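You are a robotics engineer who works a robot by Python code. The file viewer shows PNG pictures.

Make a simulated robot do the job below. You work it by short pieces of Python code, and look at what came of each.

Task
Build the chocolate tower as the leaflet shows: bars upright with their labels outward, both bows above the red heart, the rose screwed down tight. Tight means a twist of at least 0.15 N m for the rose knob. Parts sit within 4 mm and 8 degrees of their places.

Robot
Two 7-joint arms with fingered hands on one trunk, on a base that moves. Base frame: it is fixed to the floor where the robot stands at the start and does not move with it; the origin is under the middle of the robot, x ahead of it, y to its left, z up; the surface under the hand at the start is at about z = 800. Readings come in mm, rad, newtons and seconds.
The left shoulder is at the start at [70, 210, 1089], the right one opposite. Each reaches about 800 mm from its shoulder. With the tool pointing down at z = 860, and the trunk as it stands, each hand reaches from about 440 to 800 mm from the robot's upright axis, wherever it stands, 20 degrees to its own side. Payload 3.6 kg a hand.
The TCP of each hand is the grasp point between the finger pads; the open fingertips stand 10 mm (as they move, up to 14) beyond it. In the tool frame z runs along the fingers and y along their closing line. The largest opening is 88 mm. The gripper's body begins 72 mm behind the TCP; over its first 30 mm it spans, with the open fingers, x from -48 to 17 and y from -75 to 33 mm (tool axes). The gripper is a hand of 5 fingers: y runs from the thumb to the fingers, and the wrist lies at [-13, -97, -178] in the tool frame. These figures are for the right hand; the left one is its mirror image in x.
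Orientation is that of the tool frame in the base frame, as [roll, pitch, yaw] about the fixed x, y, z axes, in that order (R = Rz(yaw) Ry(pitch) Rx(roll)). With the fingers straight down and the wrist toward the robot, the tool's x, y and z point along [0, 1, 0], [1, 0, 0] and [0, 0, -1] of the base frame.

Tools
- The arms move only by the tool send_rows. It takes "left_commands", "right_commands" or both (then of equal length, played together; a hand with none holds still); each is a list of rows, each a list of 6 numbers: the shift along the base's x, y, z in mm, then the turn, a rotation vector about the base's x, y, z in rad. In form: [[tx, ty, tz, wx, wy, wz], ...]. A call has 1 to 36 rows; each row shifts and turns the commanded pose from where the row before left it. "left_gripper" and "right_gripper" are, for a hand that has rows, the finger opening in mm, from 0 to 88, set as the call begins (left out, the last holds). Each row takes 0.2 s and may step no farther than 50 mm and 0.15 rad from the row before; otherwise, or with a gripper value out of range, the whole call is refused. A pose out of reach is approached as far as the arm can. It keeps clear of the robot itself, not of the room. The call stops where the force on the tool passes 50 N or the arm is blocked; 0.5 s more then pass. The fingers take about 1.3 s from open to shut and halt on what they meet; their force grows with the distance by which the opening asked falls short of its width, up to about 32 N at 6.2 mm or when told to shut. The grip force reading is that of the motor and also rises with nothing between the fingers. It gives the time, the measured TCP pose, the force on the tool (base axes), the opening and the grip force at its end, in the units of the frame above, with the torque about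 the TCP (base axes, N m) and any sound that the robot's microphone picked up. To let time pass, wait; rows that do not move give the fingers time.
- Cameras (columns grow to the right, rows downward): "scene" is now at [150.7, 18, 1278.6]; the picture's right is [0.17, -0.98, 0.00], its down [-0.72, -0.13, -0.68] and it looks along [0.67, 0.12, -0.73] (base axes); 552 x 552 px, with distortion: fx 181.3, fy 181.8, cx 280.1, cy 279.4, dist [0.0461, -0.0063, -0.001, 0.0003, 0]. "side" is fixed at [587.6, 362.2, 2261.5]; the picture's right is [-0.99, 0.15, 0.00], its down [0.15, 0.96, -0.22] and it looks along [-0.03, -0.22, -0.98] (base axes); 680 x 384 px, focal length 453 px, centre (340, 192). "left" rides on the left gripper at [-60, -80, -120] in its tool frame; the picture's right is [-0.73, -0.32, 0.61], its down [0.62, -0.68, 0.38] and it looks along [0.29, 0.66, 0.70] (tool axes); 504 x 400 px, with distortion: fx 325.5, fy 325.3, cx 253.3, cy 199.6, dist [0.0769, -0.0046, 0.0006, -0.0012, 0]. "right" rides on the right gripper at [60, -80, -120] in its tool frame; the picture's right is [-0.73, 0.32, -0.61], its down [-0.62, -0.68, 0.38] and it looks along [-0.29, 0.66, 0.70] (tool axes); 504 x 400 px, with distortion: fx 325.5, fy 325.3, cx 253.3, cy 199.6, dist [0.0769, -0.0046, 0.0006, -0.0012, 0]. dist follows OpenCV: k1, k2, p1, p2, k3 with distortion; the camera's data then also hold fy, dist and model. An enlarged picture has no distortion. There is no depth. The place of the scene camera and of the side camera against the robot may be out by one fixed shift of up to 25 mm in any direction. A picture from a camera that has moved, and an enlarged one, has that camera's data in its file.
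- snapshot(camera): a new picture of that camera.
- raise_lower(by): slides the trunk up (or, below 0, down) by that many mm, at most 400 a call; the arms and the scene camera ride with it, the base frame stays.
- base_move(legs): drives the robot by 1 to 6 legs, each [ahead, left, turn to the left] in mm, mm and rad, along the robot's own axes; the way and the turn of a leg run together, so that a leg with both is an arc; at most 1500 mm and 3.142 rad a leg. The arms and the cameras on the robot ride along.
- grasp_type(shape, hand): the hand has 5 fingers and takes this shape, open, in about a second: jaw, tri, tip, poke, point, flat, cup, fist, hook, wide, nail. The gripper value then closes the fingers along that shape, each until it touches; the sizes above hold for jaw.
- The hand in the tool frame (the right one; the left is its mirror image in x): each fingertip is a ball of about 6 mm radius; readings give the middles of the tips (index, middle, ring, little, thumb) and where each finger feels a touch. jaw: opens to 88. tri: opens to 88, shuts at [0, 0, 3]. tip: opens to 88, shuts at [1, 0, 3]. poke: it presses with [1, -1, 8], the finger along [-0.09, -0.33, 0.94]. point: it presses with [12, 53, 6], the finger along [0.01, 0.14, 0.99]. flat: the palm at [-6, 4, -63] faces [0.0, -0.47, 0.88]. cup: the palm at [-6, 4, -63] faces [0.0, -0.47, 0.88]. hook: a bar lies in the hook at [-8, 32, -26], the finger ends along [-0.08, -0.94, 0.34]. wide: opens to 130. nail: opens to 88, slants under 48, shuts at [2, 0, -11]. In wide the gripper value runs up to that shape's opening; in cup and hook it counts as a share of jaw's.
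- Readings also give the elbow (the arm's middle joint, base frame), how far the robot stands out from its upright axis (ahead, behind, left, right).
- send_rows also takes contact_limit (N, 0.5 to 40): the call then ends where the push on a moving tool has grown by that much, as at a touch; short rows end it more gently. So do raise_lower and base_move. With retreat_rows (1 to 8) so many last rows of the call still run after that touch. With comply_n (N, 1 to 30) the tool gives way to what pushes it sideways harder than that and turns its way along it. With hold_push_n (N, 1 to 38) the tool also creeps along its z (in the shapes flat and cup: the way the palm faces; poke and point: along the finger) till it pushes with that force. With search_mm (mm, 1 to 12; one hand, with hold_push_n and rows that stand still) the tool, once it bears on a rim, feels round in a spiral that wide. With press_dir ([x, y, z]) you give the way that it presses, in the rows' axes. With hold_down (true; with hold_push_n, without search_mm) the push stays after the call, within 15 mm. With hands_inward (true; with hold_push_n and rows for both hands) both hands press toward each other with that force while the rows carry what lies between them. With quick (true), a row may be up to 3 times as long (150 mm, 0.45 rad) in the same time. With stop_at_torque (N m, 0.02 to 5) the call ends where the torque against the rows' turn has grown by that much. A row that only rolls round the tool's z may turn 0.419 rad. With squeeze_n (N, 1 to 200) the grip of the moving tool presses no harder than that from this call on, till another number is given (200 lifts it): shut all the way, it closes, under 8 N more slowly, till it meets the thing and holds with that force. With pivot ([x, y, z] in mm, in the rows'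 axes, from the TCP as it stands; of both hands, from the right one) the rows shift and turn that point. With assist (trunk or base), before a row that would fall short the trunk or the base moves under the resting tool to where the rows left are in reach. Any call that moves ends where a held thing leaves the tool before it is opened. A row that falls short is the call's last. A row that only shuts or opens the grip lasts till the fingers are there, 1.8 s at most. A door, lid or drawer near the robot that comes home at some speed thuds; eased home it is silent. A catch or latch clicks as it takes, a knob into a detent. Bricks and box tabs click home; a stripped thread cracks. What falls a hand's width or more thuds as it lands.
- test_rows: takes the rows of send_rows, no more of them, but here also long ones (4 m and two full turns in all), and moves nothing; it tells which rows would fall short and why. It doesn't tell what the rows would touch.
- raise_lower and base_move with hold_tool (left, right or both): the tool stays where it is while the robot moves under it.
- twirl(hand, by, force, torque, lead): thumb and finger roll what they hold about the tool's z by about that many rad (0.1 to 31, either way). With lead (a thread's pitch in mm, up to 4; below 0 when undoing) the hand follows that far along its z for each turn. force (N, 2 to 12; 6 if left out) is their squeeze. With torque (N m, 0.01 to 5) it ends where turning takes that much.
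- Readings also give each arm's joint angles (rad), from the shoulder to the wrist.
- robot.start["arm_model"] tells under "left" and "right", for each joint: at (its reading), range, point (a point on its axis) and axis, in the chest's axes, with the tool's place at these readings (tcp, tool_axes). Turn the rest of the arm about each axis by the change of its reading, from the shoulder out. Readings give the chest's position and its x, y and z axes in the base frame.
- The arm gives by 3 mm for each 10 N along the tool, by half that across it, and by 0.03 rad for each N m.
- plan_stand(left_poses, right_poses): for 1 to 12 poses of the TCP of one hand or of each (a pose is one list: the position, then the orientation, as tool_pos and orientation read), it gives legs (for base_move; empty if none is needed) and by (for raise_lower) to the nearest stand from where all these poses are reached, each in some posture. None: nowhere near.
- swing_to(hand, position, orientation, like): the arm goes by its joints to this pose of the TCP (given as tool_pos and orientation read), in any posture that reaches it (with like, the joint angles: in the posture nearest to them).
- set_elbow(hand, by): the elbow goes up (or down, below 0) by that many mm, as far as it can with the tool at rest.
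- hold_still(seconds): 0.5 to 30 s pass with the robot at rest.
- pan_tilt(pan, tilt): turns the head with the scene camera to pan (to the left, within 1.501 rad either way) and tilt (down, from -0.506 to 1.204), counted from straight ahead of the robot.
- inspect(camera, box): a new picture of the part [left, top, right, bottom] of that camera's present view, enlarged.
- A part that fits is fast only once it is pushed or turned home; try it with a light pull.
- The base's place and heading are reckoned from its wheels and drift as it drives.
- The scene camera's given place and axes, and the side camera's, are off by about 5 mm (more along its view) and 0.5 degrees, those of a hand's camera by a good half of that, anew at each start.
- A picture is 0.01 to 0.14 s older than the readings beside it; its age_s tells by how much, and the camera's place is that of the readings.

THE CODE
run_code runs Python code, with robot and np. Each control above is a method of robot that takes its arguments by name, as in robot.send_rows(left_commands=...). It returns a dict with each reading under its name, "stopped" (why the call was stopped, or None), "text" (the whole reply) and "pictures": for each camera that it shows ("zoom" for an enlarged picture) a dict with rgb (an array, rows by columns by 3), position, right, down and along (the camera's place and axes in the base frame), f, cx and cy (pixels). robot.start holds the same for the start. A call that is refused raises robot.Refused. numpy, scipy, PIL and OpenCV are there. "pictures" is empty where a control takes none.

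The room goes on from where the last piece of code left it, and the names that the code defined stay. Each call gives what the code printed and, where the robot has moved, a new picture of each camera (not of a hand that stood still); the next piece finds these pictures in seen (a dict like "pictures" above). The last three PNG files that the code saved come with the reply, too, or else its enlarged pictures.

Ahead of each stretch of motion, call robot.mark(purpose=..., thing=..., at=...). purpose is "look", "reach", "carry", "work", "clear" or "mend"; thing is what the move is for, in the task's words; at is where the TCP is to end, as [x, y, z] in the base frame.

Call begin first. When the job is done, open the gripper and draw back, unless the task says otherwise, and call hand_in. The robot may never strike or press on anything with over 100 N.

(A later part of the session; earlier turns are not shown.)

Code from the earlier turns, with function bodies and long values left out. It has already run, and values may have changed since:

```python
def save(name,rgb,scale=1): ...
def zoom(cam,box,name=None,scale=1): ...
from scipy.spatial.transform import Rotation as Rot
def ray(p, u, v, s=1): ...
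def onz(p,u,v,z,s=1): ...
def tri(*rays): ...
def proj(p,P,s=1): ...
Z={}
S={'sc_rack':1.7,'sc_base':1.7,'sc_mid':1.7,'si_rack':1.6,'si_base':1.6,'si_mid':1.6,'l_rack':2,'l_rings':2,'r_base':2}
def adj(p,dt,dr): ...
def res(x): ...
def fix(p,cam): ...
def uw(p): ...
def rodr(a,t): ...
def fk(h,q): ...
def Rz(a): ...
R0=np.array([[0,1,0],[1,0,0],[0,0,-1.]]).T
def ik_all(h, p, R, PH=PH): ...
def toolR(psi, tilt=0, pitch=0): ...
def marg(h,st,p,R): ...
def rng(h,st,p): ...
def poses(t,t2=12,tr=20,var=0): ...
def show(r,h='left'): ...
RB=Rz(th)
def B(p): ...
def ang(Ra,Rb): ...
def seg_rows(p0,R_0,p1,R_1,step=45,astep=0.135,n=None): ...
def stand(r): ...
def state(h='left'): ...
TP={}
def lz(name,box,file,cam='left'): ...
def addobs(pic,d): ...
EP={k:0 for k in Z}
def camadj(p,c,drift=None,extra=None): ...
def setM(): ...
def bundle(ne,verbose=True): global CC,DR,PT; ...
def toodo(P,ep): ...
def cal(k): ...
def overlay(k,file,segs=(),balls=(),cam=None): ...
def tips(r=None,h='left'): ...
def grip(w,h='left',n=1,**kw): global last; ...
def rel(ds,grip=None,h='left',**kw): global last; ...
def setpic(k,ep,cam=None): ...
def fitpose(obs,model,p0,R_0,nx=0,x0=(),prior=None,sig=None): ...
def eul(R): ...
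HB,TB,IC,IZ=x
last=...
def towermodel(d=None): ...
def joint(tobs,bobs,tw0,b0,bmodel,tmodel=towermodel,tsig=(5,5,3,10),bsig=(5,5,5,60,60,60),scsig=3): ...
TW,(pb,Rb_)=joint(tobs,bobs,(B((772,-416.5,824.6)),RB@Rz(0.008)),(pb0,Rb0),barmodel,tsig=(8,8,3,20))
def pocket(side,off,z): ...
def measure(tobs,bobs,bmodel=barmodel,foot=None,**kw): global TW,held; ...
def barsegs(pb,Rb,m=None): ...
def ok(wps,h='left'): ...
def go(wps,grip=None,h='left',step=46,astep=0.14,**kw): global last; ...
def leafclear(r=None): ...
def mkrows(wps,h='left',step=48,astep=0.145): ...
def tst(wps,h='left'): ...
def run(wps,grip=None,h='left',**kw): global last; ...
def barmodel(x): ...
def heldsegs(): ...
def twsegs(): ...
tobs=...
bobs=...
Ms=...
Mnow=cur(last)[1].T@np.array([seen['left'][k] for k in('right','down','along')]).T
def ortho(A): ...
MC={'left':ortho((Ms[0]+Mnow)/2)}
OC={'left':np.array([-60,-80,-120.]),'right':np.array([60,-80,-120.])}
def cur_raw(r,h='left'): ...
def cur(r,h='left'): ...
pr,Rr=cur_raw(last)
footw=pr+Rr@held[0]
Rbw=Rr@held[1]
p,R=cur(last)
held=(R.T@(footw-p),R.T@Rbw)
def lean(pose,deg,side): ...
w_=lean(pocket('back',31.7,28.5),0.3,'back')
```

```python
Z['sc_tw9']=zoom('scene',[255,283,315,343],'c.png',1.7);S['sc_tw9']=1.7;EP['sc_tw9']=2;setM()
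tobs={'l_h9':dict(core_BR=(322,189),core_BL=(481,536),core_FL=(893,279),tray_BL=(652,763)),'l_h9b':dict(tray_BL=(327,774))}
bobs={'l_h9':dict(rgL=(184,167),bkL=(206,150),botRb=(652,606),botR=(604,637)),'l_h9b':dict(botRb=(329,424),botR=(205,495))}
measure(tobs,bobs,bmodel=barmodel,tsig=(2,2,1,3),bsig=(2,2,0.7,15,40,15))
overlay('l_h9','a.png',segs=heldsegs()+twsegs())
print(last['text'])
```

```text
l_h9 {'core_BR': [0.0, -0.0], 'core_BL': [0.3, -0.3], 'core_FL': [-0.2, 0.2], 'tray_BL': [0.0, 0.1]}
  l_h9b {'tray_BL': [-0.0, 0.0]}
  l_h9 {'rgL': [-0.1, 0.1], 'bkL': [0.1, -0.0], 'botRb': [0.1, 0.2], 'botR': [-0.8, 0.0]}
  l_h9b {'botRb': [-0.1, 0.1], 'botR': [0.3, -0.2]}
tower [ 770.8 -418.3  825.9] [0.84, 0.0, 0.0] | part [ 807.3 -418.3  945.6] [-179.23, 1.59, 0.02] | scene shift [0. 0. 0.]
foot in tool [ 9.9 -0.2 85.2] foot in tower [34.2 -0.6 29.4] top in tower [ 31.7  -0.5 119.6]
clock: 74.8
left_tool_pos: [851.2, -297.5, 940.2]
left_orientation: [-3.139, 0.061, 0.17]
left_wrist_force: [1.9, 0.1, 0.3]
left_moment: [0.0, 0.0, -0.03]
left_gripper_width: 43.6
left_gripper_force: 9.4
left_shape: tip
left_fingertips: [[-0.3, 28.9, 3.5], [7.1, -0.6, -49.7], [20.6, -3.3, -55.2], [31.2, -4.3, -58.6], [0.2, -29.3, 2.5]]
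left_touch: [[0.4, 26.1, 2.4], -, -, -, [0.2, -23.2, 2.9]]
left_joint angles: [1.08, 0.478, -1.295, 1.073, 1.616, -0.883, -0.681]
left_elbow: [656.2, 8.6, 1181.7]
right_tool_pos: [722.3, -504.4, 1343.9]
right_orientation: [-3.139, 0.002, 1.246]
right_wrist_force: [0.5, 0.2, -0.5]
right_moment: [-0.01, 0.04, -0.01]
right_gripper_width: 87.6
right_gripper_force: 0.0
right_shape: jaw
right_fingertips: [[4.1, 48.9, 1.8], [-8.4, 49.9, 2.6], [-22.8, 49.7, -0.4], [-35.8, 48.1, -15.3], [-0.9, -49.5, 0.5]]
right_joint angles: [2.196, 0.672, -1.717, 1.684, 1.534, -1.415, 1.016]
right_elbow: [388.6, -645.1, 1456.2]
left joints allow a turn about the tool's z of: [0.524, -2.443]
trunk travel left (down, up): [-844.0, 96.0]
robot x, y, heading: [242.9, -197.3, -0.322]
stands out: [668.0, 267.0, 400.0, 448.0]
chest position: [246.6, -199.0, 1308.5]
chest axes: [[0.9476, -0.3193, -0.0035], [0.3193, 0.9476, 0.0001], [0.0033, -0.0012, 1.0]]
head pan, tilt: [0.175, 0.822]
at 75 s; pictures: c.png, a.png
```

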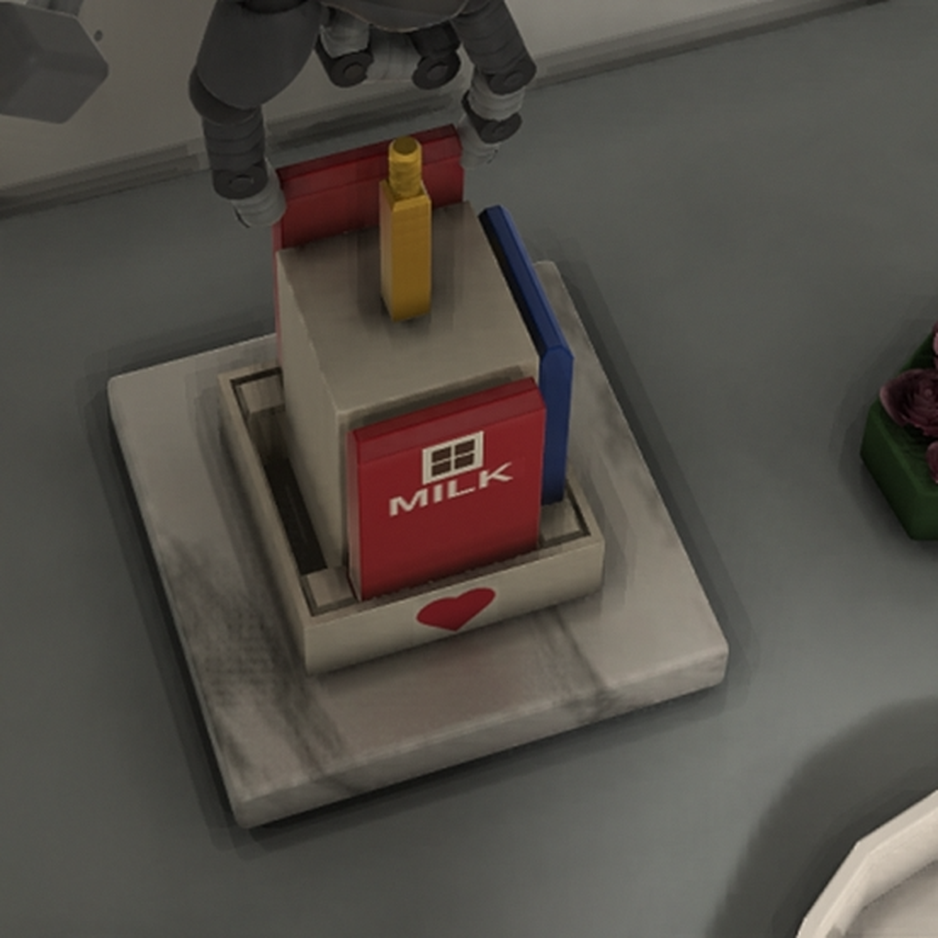

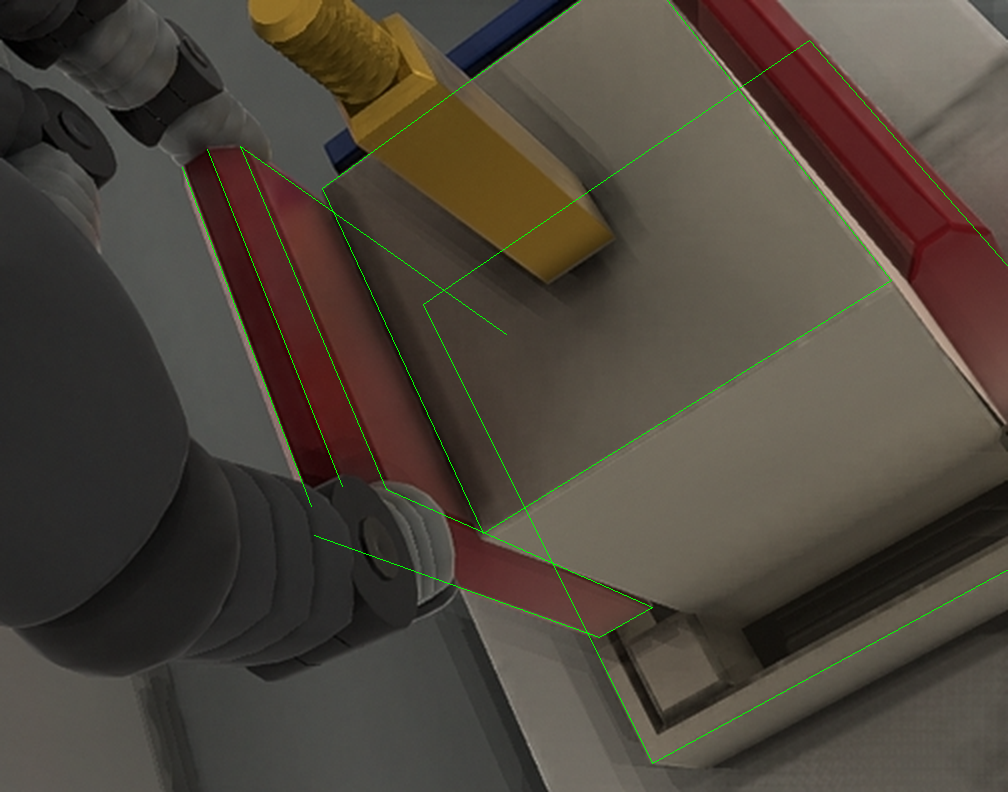

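```python
a_=np.radians(1.2)/4
rel([(0.33,0,-0.2,0,a_,0)]*4,contact_limit=3)
lz('l_h10',[215,185,420,385],'a.png');lz('l_h10b',[330,290,420,380],'b.png')
EP.update(l_h10=2,l_h10b=2);setM()
```

```text
stopped: None | t 76.3 | pos [853.1, -297.6, 938.1] [-3.139, 0.081, 0.176] | F [-0.6, 0.9, -1.4] M [-0.04, 0.03, 0.02] | w 43.6 10.1
  q [1.077, 0.466, -1.285, 1.038, 1.639, -0.901, -0.702] elbow [657.6, 2.2, 1179.5] tips [-0.3, 28.9, 3.5] [0.2, -29.3, 2.5] {'left_touch': [[0.0, 25.9, 2.8], None, None, None, [-0.5, -23.8, 3.6]]}
  table pose [ 799.8 -418.5  939. ] psi,tilt,pitch [-88.4  -4.7   0.1]
at 76 s; pictures: scene, side, a.png, b.png
```

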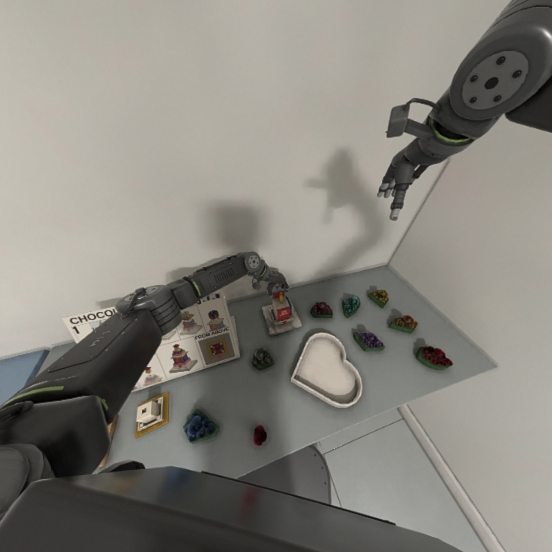

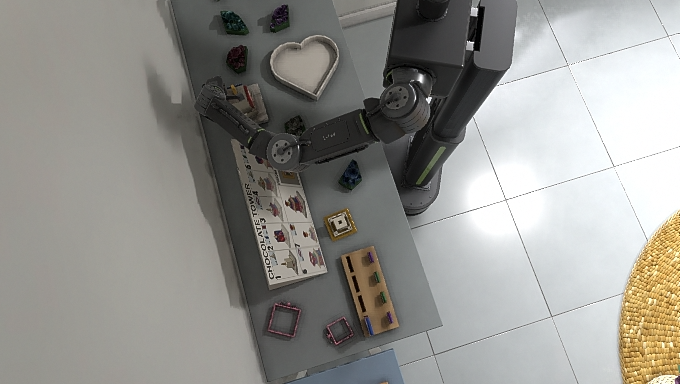

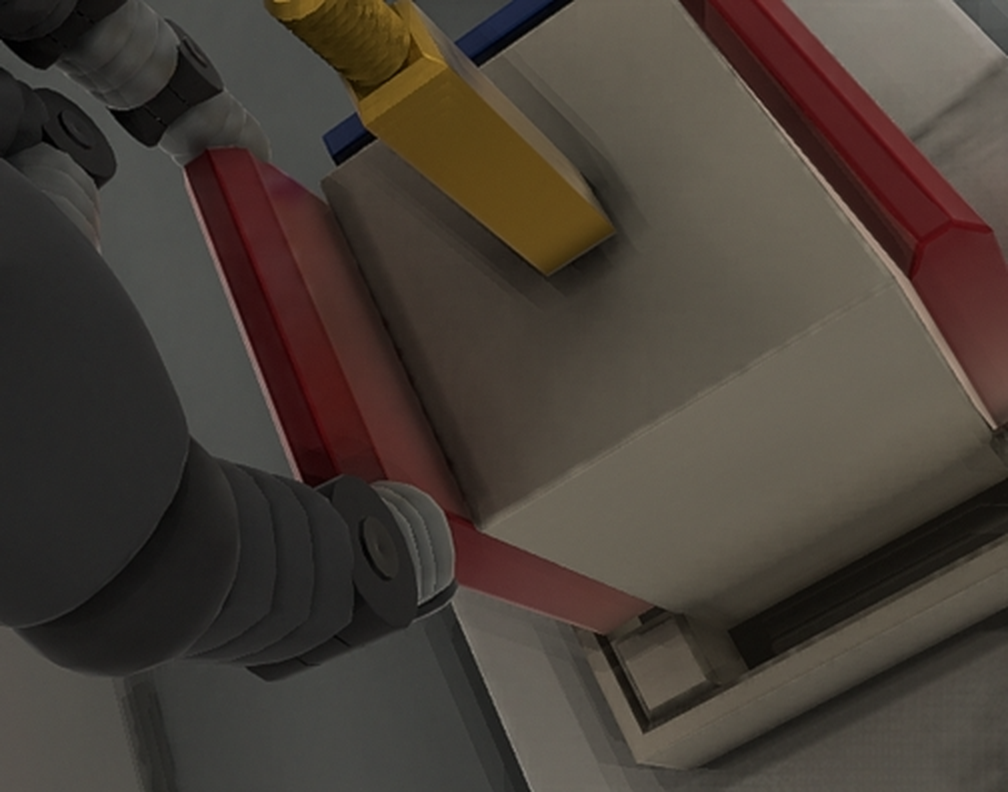

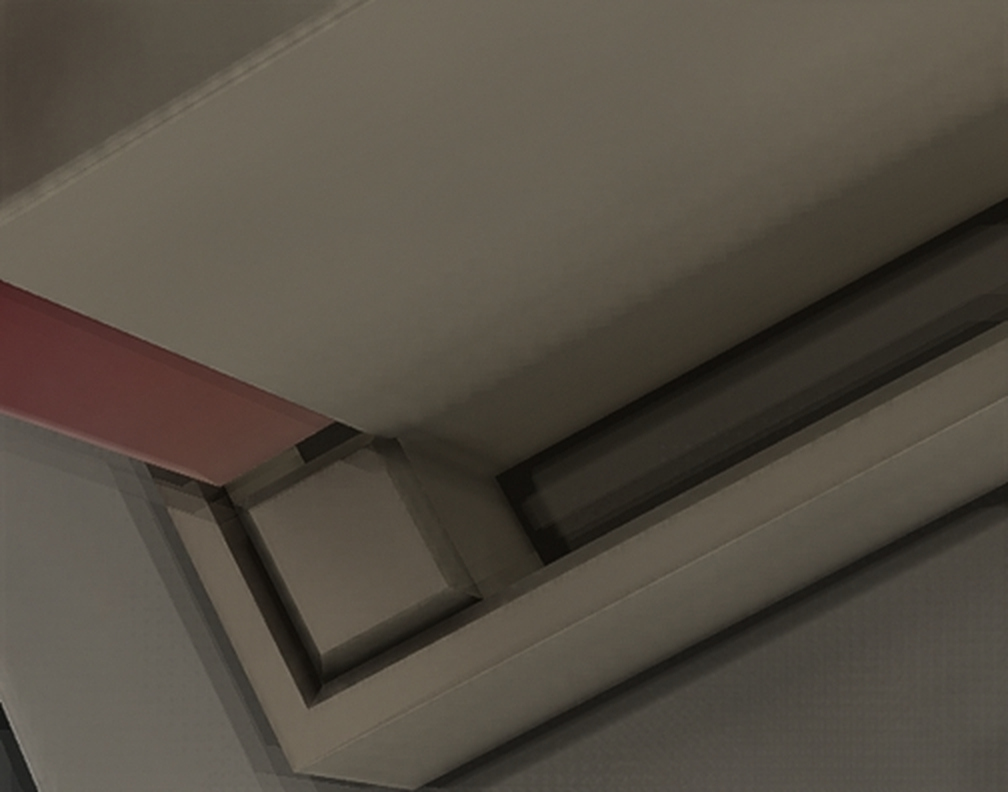

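```python
rel([(0.1,0.1,-3)]*3+[(0.1,0,-5)]*3+[(0,0,-2)]*3,contact_limit=3)
p,R=cur(last);print('foot in tower',TW[1].T@(p+R@held[0]-TW[0]))
lz('l_h11',[215,150,480,385],'a.png')
Z['sc_tw9']=zoom('scene',[255,283,315,343],'c.png',1.7)
```

```text
stopped: stopped in row 9 (left hand): the force on the tool changed by as much as was asked; the commanded pose now lies on the row's line, as far along as the tool got | t 78.7 | pos [854.0, -296.4, 911.6] [-3.139, 0.081, 0.175] | F [0.6, 0.0, 0.3] M [-0.06, -0.02, 0.02] | w 43.8 9.8
  q [1.037, 0.428, -1.267, 0.958, 1.646, -0.878, -0.775] elbow [648.4, -5.6, 1167.5] tips [-0.3, 28.9, 3.5] [0.6, -28.5, 2.5] {'left_touch': [[0.0, 25.8, 3.1], None, None, None, [0.2, -24.0, 2.2]]}
  table pose [ 801.8 -418.2  912.4] psi,tilt,pitch [-88.5  -4.7   0.1]
foot in tower [33.8  0.   0.8]
at 79 s; pictures: scene, left, side, a.png, c.png
```

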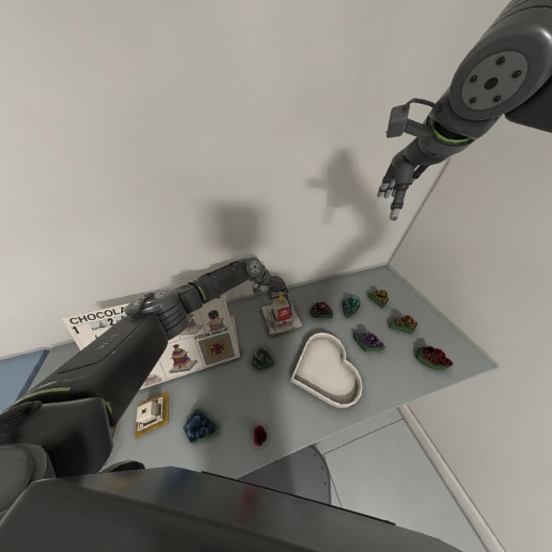

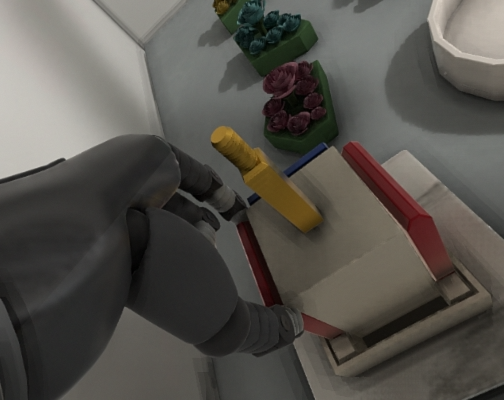

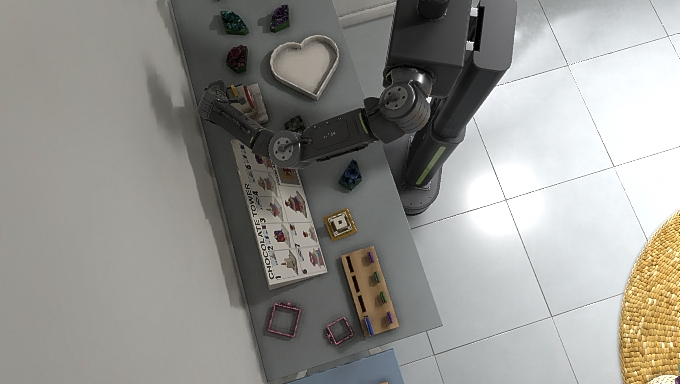

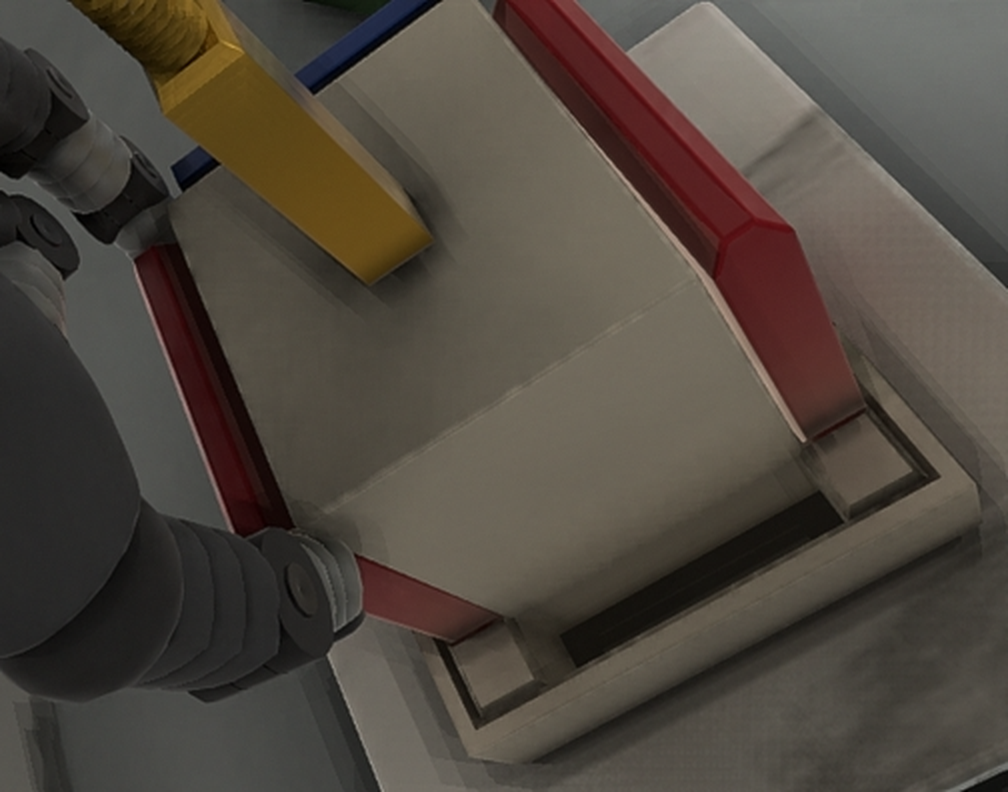

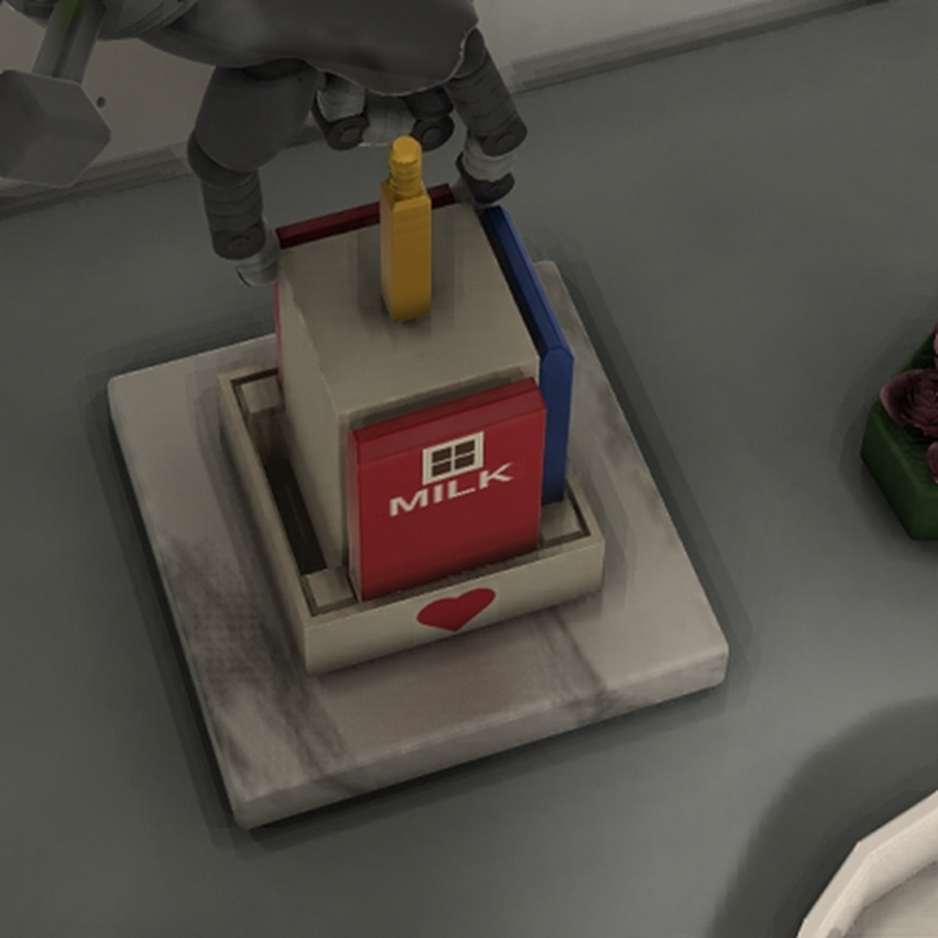

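```python
robot.mark(purpose='clear',thing='red bar (back)',at=B((803,-418,945)).tolist())
grip(55)
wps=[((803,-418,942),None,2),((808,-405,1005),toolR(-86,-4)),((735,-345,1010),toolR(-76,-4)),((685,-200,990),toolR(-50,-8)),((665,0,985),toolR(-12,-12)),((635,170,975),toolR(32,-8)),((588,365,955),toolR(80,0)),((580.6,386.3,938),toolR(90,0),2),((580.6,386.3,926),toolR(90,0),1)]
if tst(wps):
    robot.mark(purpose='reach',thing='blue bar (left side)',at=B((580.6,386.3,896)).tolist())
    run(wps,grip=58)
    lz('l_b1',[215,185,460,385],'a.png');EP['l_b1']=2;setM()
```

```text
stopped: None | t 80.4 | pos [853.9, -296.2, 911.6] [-3.139, 0.081, 0.176] | F [0.3, 0.1, 0.0] M [0.03, -0.01, 0.02] | w 54.5 0.0
  q [1.037, 0.426, -1.267, 0.953, 1.646, -0.88, -0.777] elbow [649.4, -5.0, 1169.6] tips [0.0, 33.4, 2.8] [-0.4, -33.9, 2.7] {}
  table pose [ 801.8 -418.   912.4] psi,tilt,pitch [-88.5  -4.7   0.1]
30 every row is in reach
stopped: None | t 87.6 | pos [515.2, 468.0, 926.4] [-3.136, 0.0, -2.998] | F [-1.0, -0.4, -0.3] M [0.01, 0.0, -0.01] | w 56.8 0.2
  q [1.124, 2.014, -2.175, 1.58, 0.853, -0.742, 2.22] elbow [368.0, 284.4, 1342.3] tips [-0.4, 35.0, 2.8] [0.4, -34.7, 2.6] {}
  table pose [579.  387.9 925.5] psi,tilt,pitch [89.8 -0.   0.3]
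at 88 s; pictures: scene, left, side, a.png
```

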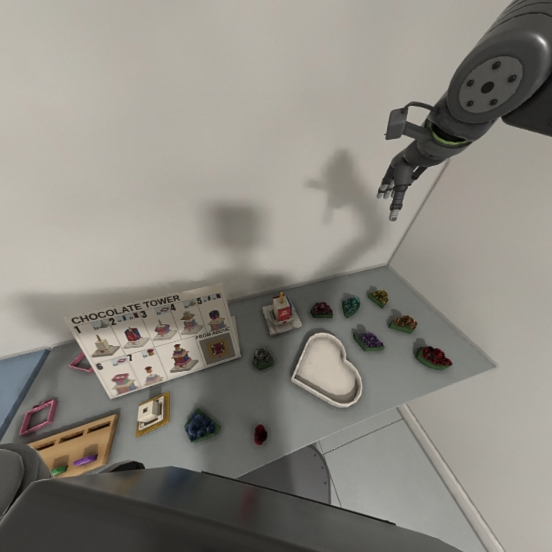

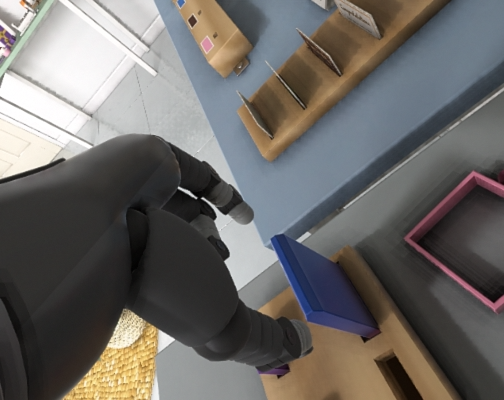

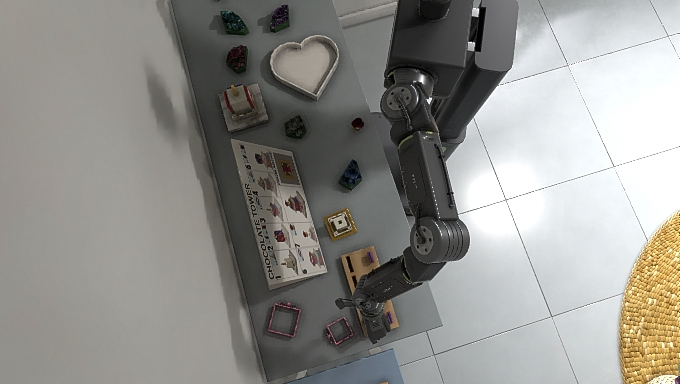

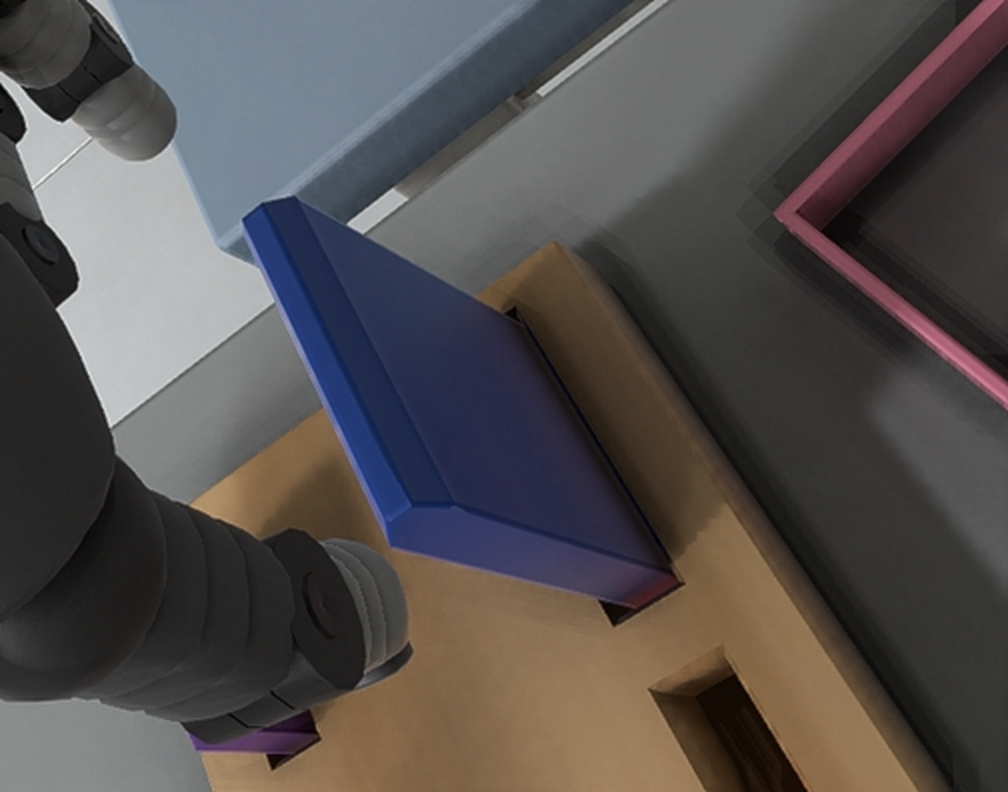

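```python
q=cal('l_b1')
pts=np.array([uw(onz(q,*uv,901.3,2)) for uv in [(390,521),(413,504),(242,218),(263,201)]]);print(pts,pts.mean(0))
print(uw(onz(q,684,583,824.1,2)),uw(onz(q,615,626,824.1,2)),uw(onz(q,516,306,824.1,2)))
ctr=pts.mean(0)
run([((ctr[0]+0.3,ctr[1],914),toolR(90,0),2),((ctr[0]+0.3,ctr[1],895.6),toolR(90,0),4)],contact_limit=3)
if last['stopped'] is None:
    grip(0,squeeze_n=10)
    p,R=cur(last);c0=uw(p)
    top=p+B((-0.3,0,5.7));held=(R.T@(top+RB@[0,0,-HB]-p),R.T@RB)
    lz('l_tip5',[215,185,420,385],'a.png');EP['l_tip5']=2;setM()
    overlay('l_tip5','a.png',segs=heldsegs())
    head=[(c0+[0,0,13],None,2),(c0+[0,0,35],None,1)]
    mid=[((595,340,975),toolR(76,0)),((640,150,990),toolR(30,-10)),((665,0,990),toolR(-15,-15)),((690,-200,995),toolR(-15,-12)),((745,-350,990),toolR(-4,-4))]
    wps=head+mid+[pocket('left',45,66)+(1,),pocket('left',36,42)+(2,)]
    tst(wps)
```

```text
[[577.7 365.1 901.3]
 [581.4 365.2 901.3]
 [577.2 412.9 901.3]
 [581.3 413.  901.3]] [579.4 389.  901.3]
[585.9 361.2 824.1] [572.7 361.  824.1] [586.3 414.7 824.1]
stopped: None | t 89.3 | pos [516.3, 468.2, 895.3] [3.14, 0.0, -2.988] | F [-0.4, -0.7, 0.3] M [0.01, -0.02, -0.02] | w 56.8 0.0
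  q [1.168, 1.922, -2.302, 1.506, 0.82, -0.693, 2.33] elbow [389.6, 284.0, 1326.9] tips [-0.4, 35.0, 2.8] [0.4, -34.7, 2.6] {}
  table pose [578.6 388.1 896.6] psi,tilt,pitch [90.3  0.1 -0.1]
stopped: None | t 90.8 | pos [516.4, 468.1, 895.2] [3.14, -0.002, -2.988] | F [-0.4, -0.4, 0.3] M [0.0, 0.02, -0.01] | w 44.3 10.5
  q [1.168, 1.922, -2.302, 1.506, 0.822, -0.693, 2.33] elbow [389.6, 284.0, 1326.9] tips [0.2, 27.7, 2.8] [-0.1, -29.3, 2.1] {'left_touch': [[-0.3, 24.3, 2.8], None, None, None, [0.4, -25.1, 2.1]]}
  table pose [578.6 387.9 896.5] psi,tilt,pitch [90.3  0.1 -0.1]
29 every row is in reach
at 91 s; pictures: scene, left, side, a.png
```

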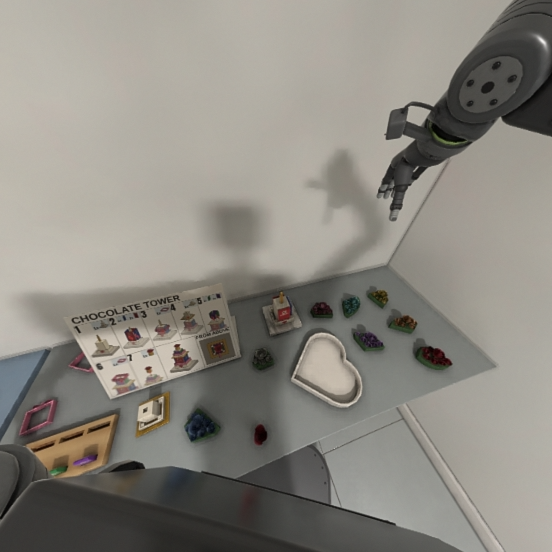

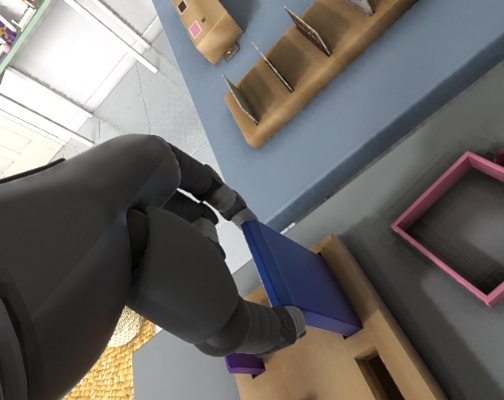

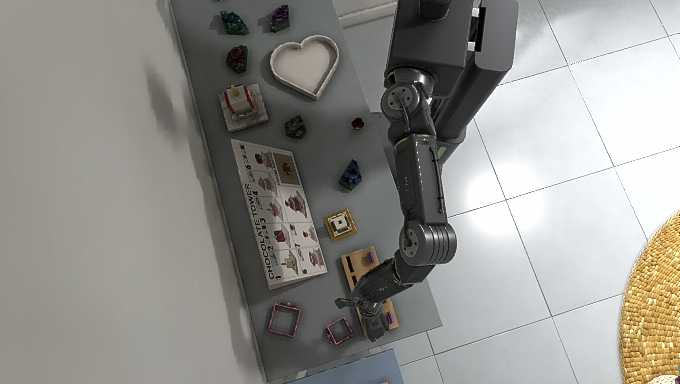

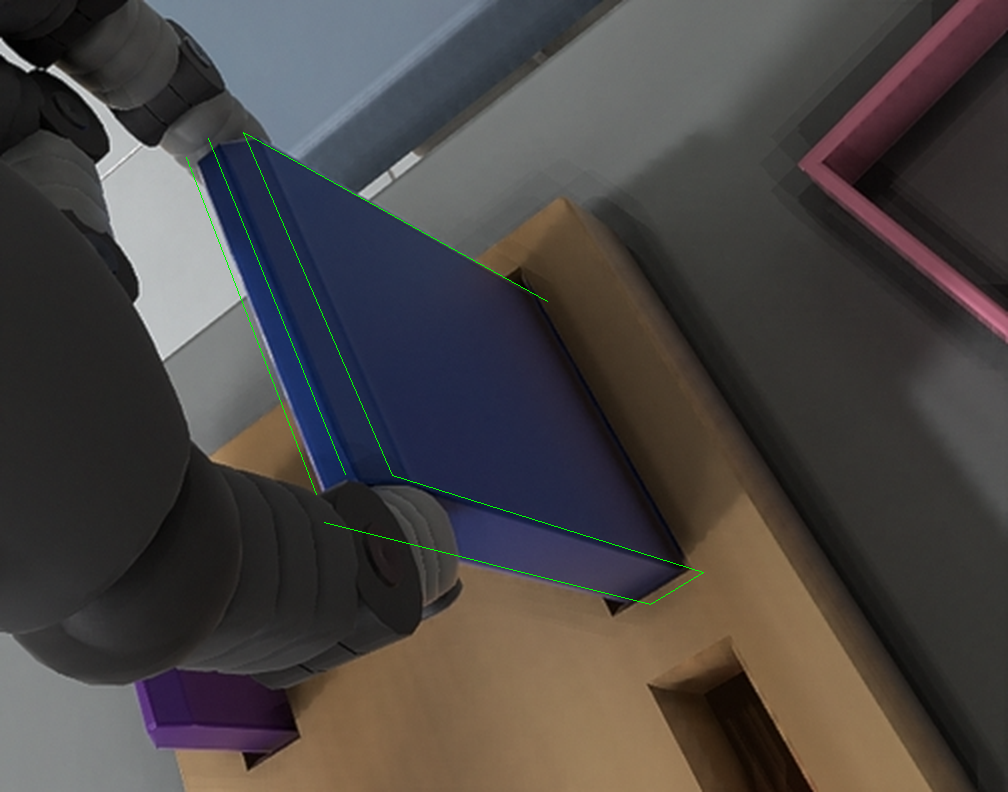

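```python
HANDPTS=np.array([[x,y,z] for x in(-20,48) for y,z in((-45,-30),(40,-30),(-75,-100),(33,-75))]+[[0,38,8],[0,-38,8]]+[[-60+a,-80+b,-120+c] for a in(-18,18) for b in(-18,18) for c in(-25,12)],float)
def clear(wps,part=None,h='left'):
    p,R=cur(last,h);worst=(999,None)
    o=np.array([651,-219,807.]);e1=np.array([0,1.,0]);e2=np.array([151,0,261.]);L=np.linalg.norm(e2);e2/=L
    loc=HANDPTS if part is None else np.vstack([HANDPTS,held[0]+np.array(part,float)@held[1].T])
    for r_ in mkrows(wps,h,15,0.05):
        p=p+r_[:3];R=Rot.from_rotvec(r_[3:]).as_matrix()@R
        P=(p+loc@R.T)@RB-o;a=np.clip(P@e1,0,418);b=np.clip(P@e2,0,L);d=np.linalg.norm(P-a[:,None]*e1-b[:,None]*e2,axis=1)
        if d.min()<worst[0]: worst=(round(float(d.min()),1),uw(p).round(),int(d.argmin()))
    print('leaflet clearance',worst);return worst[0]
BARP=[(a,b,0) for a in(-5,5) for b in(-25,25)]
mid=[((595,340,975),toolR(76,0)),((640,150,990),toolR(30,-10)),((662,0,992),toolR(-15,-15)),((666,-215,997),toolR(-15,-12)),((745,-350,990),toolR(-4,-4))]
wps=head+mid+[pocket('left',45,66)+(1,),pocket('left',36,42)+(2,)]
if clear(wps,BARP)>18 and tst(wps):
    robot.mark(purpose='carry',thing='blue bar (left side)',at=B(pocket('left',32,2)[0]).tolist())
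    run(wps)
    lz('l_h12',[215,185,420,385],'a.png');lz('l_h12b',[290,140,500,390],'b.png')
    Z['sc_tw12']=zoom('scene',[255,283,315,343],'c.png',1.7);S['sc_tw12']=1.7
    EP.update(sc_tw12=2,l_h12=2,l_h12b=2);setM()
```

```text
leaflet clearance (22.4, array([ 666., -201.,  997.]), 19)
29 every row is in reach
stopped: None | t 97.9 | pos [821.4, -264.8, 952.0] [3.139, -0.001, 1.735] | F [-0.4, -0.3, -0.4] M [0.0, -0.01, -0.01] | w 43.7 9.8
  q [1.398, 0.466, -1.906, 1.6, 0.721, -1.321, 1.909] elbow [678.1, -4.4, 1253.7] tips [-1.3, 27.4, 3.0] [-1.3, -28.4, 3.2] {'left_touch': [[-1.6, 25.4, 2.4], None, None, None, [-1.1, -25.6, 2.5]]}
  table pose [ 775.6 -381.4  953.1] psi,tilt,pitch [ 0.9  0.1 -0.1]
at 98 s; pictures: scene, left, side, a.png, b.png, c.png
```

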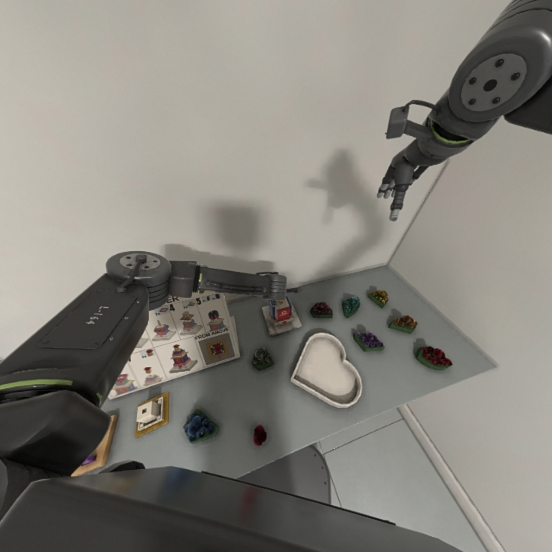

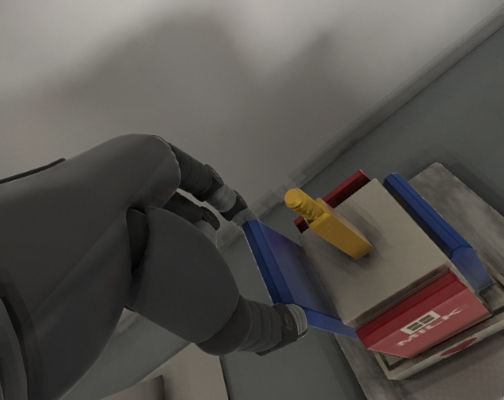

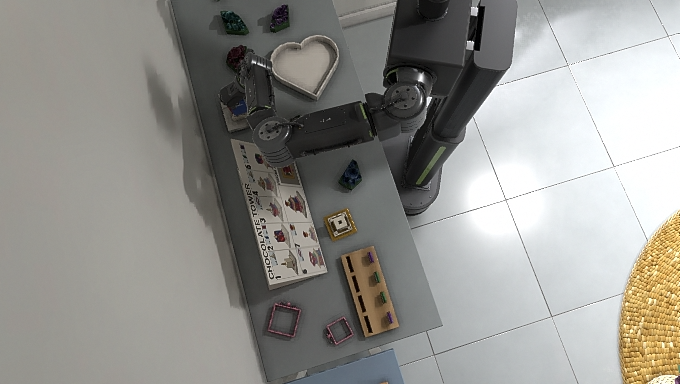

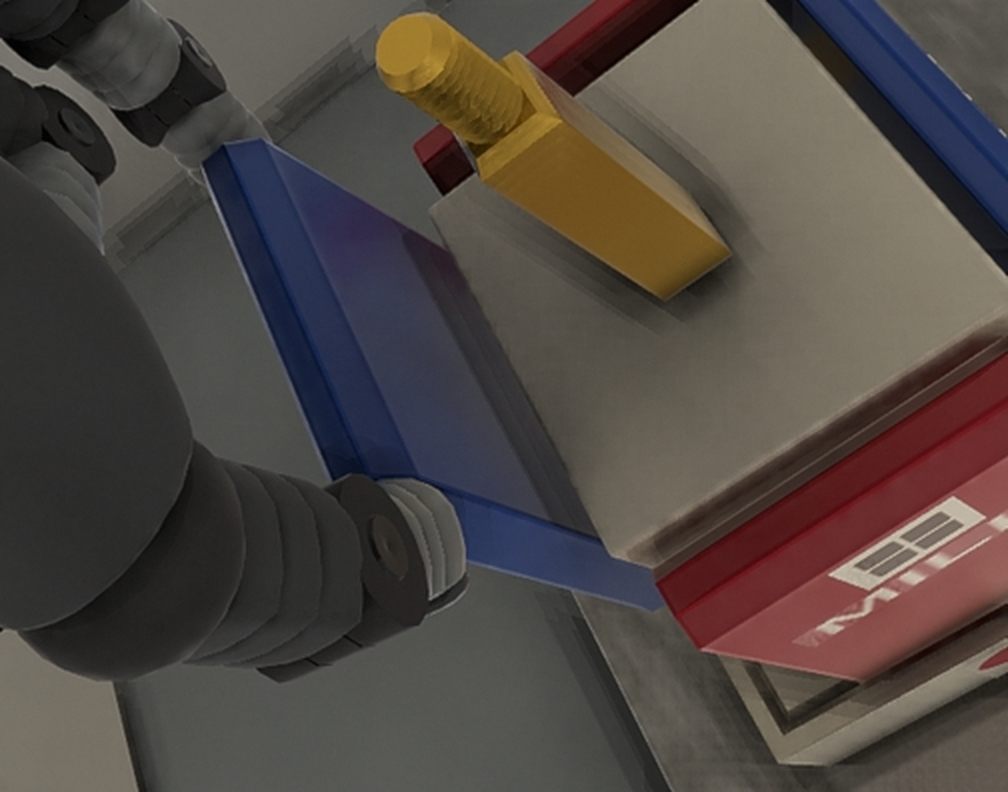

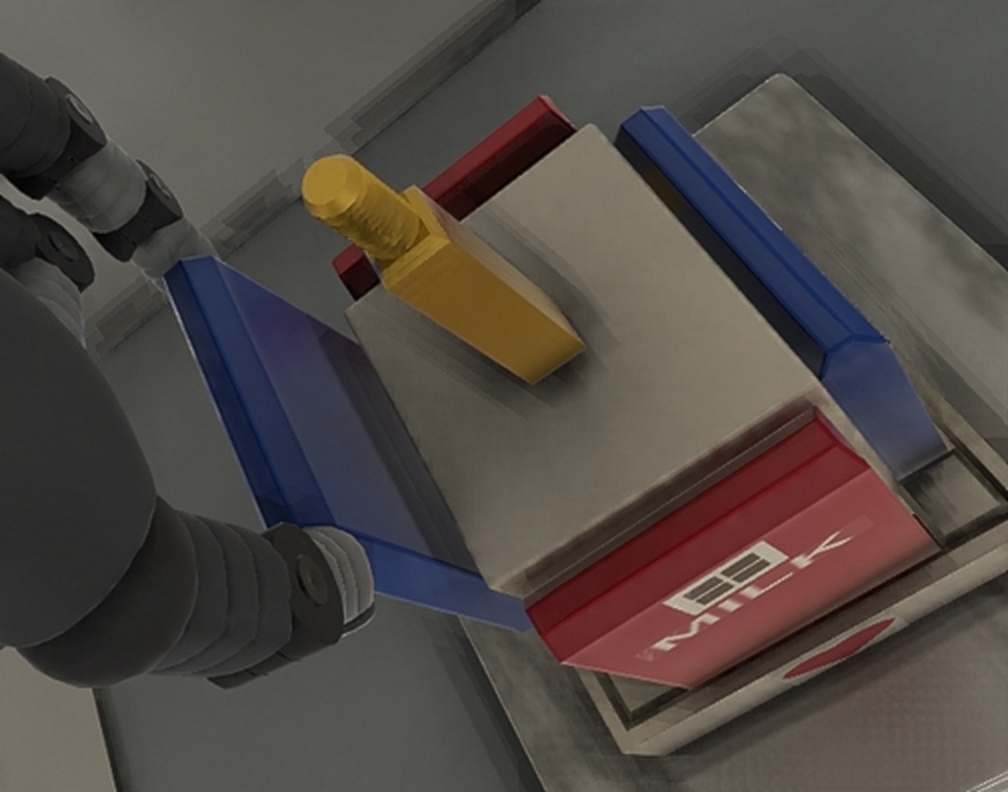

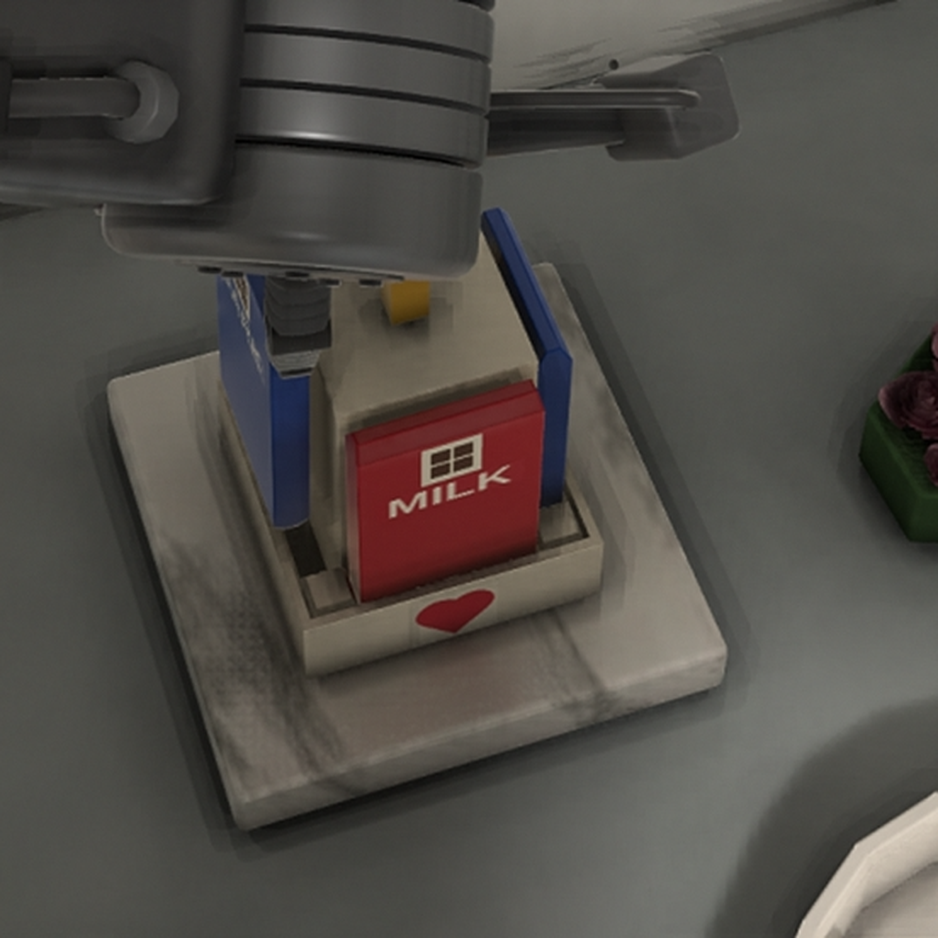

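```python
tobs={'l_h12':dict(core_BL=(430,210),core_FL=(610,556),tray_FL=(784,766)),'l_h12b':dict(core_BR=(591,123),core_FR=(823,386),core_BL=(346,311),core_FL=(491,590),tray_FL=(624,754)),
      'sc_tw12':dict(tray_FL=(304,622),tray_FR=(603,541),trayb_FL=(309,676),core_FL=(336,416),core_FR=(537,363))}
bobs={'l_h12':dict(rgL=(203,162),bkL=(225,144),botR=(654,611)),
      'sc_tw12':dict(botR=(273,530),botRb=(307,522))}
measure(tobs,bobs,bmodel=barmodel,tsig=(3,3,2,6),bsig=(2,2,1.5,30,30,30))
overlay('l_h12','a.png',segs=heldsegs()+twsegs())
for z_ in (30,0):
    pp,RR=pocket('left',32.3,z_);print(pp,np.round(Rot.from_matrix(RR@R0.T).as_euler('ZXY',degrees=True),1))
```

```text
l_h12 {'core_BL': [-0.1, -0.1], 'core_FL': [0.5, 0.1], 'tray_FL': [-0.7, 0.1]}
  l_h12b {'core_BR': [0.4, -0.1], 'core_FR': [-0.4, -0.4], 'core_BL': [-0.2, 0.1], 'core_FL': [0.1, -0.2], 'tray_FL': [0.1, 0.4]}
  sc_tw12 {'tray_FL': [0.2, 1.8], 'tray_FR': [-0.2, 0.4], 'trayb_FL': [-0.5, 0.2], 'core_FL': [0.7, -0.3], 'core_FR': [-0.2, -0.6]}
  l_h12 {'rgL': [-0.0, 0.1], 'bkL': [0.1, 0.0], 'botR': [-0.0, 0.2]}
  sc_tw12 {'botR': [-0.1, -0.2], 'botRb': [0.1, -0.5]}
tower [ 769.1 -418.8  826.7] [0.53, 0.0, 0.0] | part [ 775.6 -376.5  956.1] [-90.1, 0.43, -0.36] | scene shift [-0.1  0.8  2.7]
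foot in tool [ 0.8 -0.7 87.2] foot in tower [ 6.3 38.1 39.1] top in tower [  6.9  37.4 129.4]
[ 768.8 -386.7  944. ] [ 1.6 -0.4 -0.4]
[ 768.8 -386.7  914. ] [ 1.6 -0.4 -0.4]
at 98 s; pictures: a.png
```

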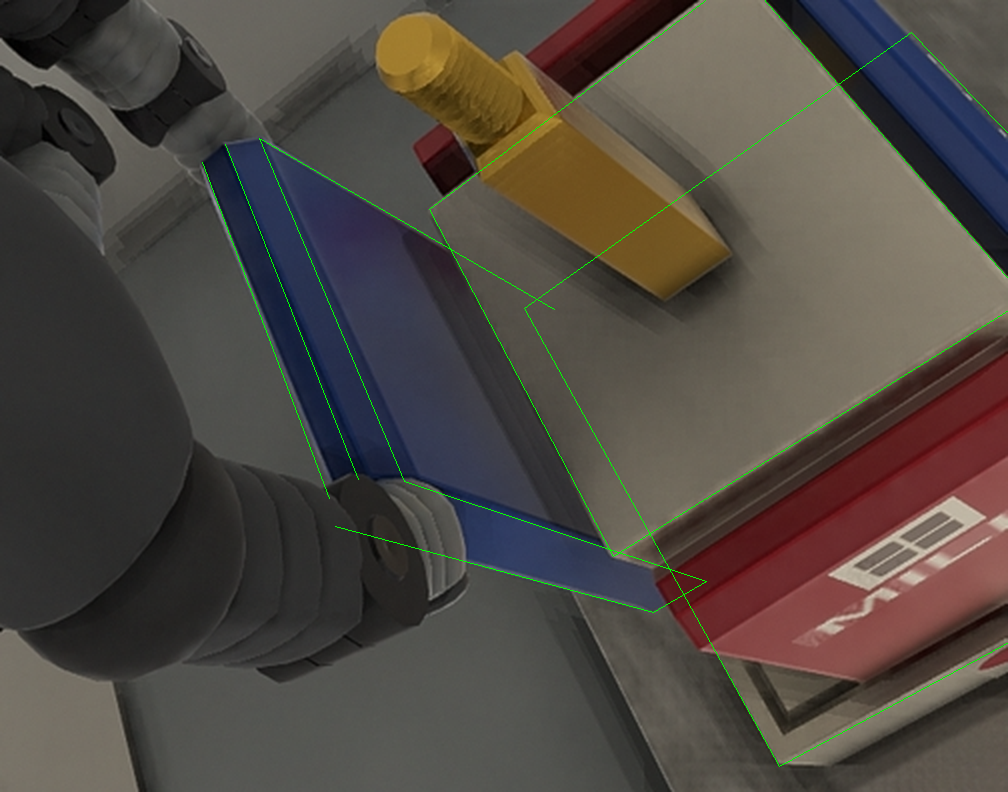

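```python
run([pocket('left',32.6,31)+(4,)],contact_limit=3)
lz('l_h13b',[290,140,500,390],'b.png')
Z['sc_tw13']=zoom('scene',[262,303,297,338],'c.png',1.7);S['sc_tw13']=1.7
EP.update(sc_tw13=2,l_h13b=2);setM()
overlay('l_h13b','b.png',segs=heldsegs()+twsegs())
```

```text
stopped: None | t 99.2 | pos [812.4, -270.3, 944.5] [3.132, 0.001, 1.741] | F [0.6, 1.0, 0.2] M [0.02, -0.01, 0.01] | w 43.7 9.8
  q [1.468, 0.408, -2.039, 1.6, 0.766, -1.276, 2.019] elbow [682.5, -18.5, 1265.4] tips [-1.3, 27.4, 3.0] [-1.3, -28.4, 3.2] {'left_touch': [[-1.0, 24.6, 2.8], None, None, None, [-0.7, -25.2, 3.1]]}
  table pose [ 764.7 -384.9  944.1] psi,tilt,pitch [ 1.5 -0.  -0.5]
at 99 s; pictures: scene, left, side, c.png, b.png
```

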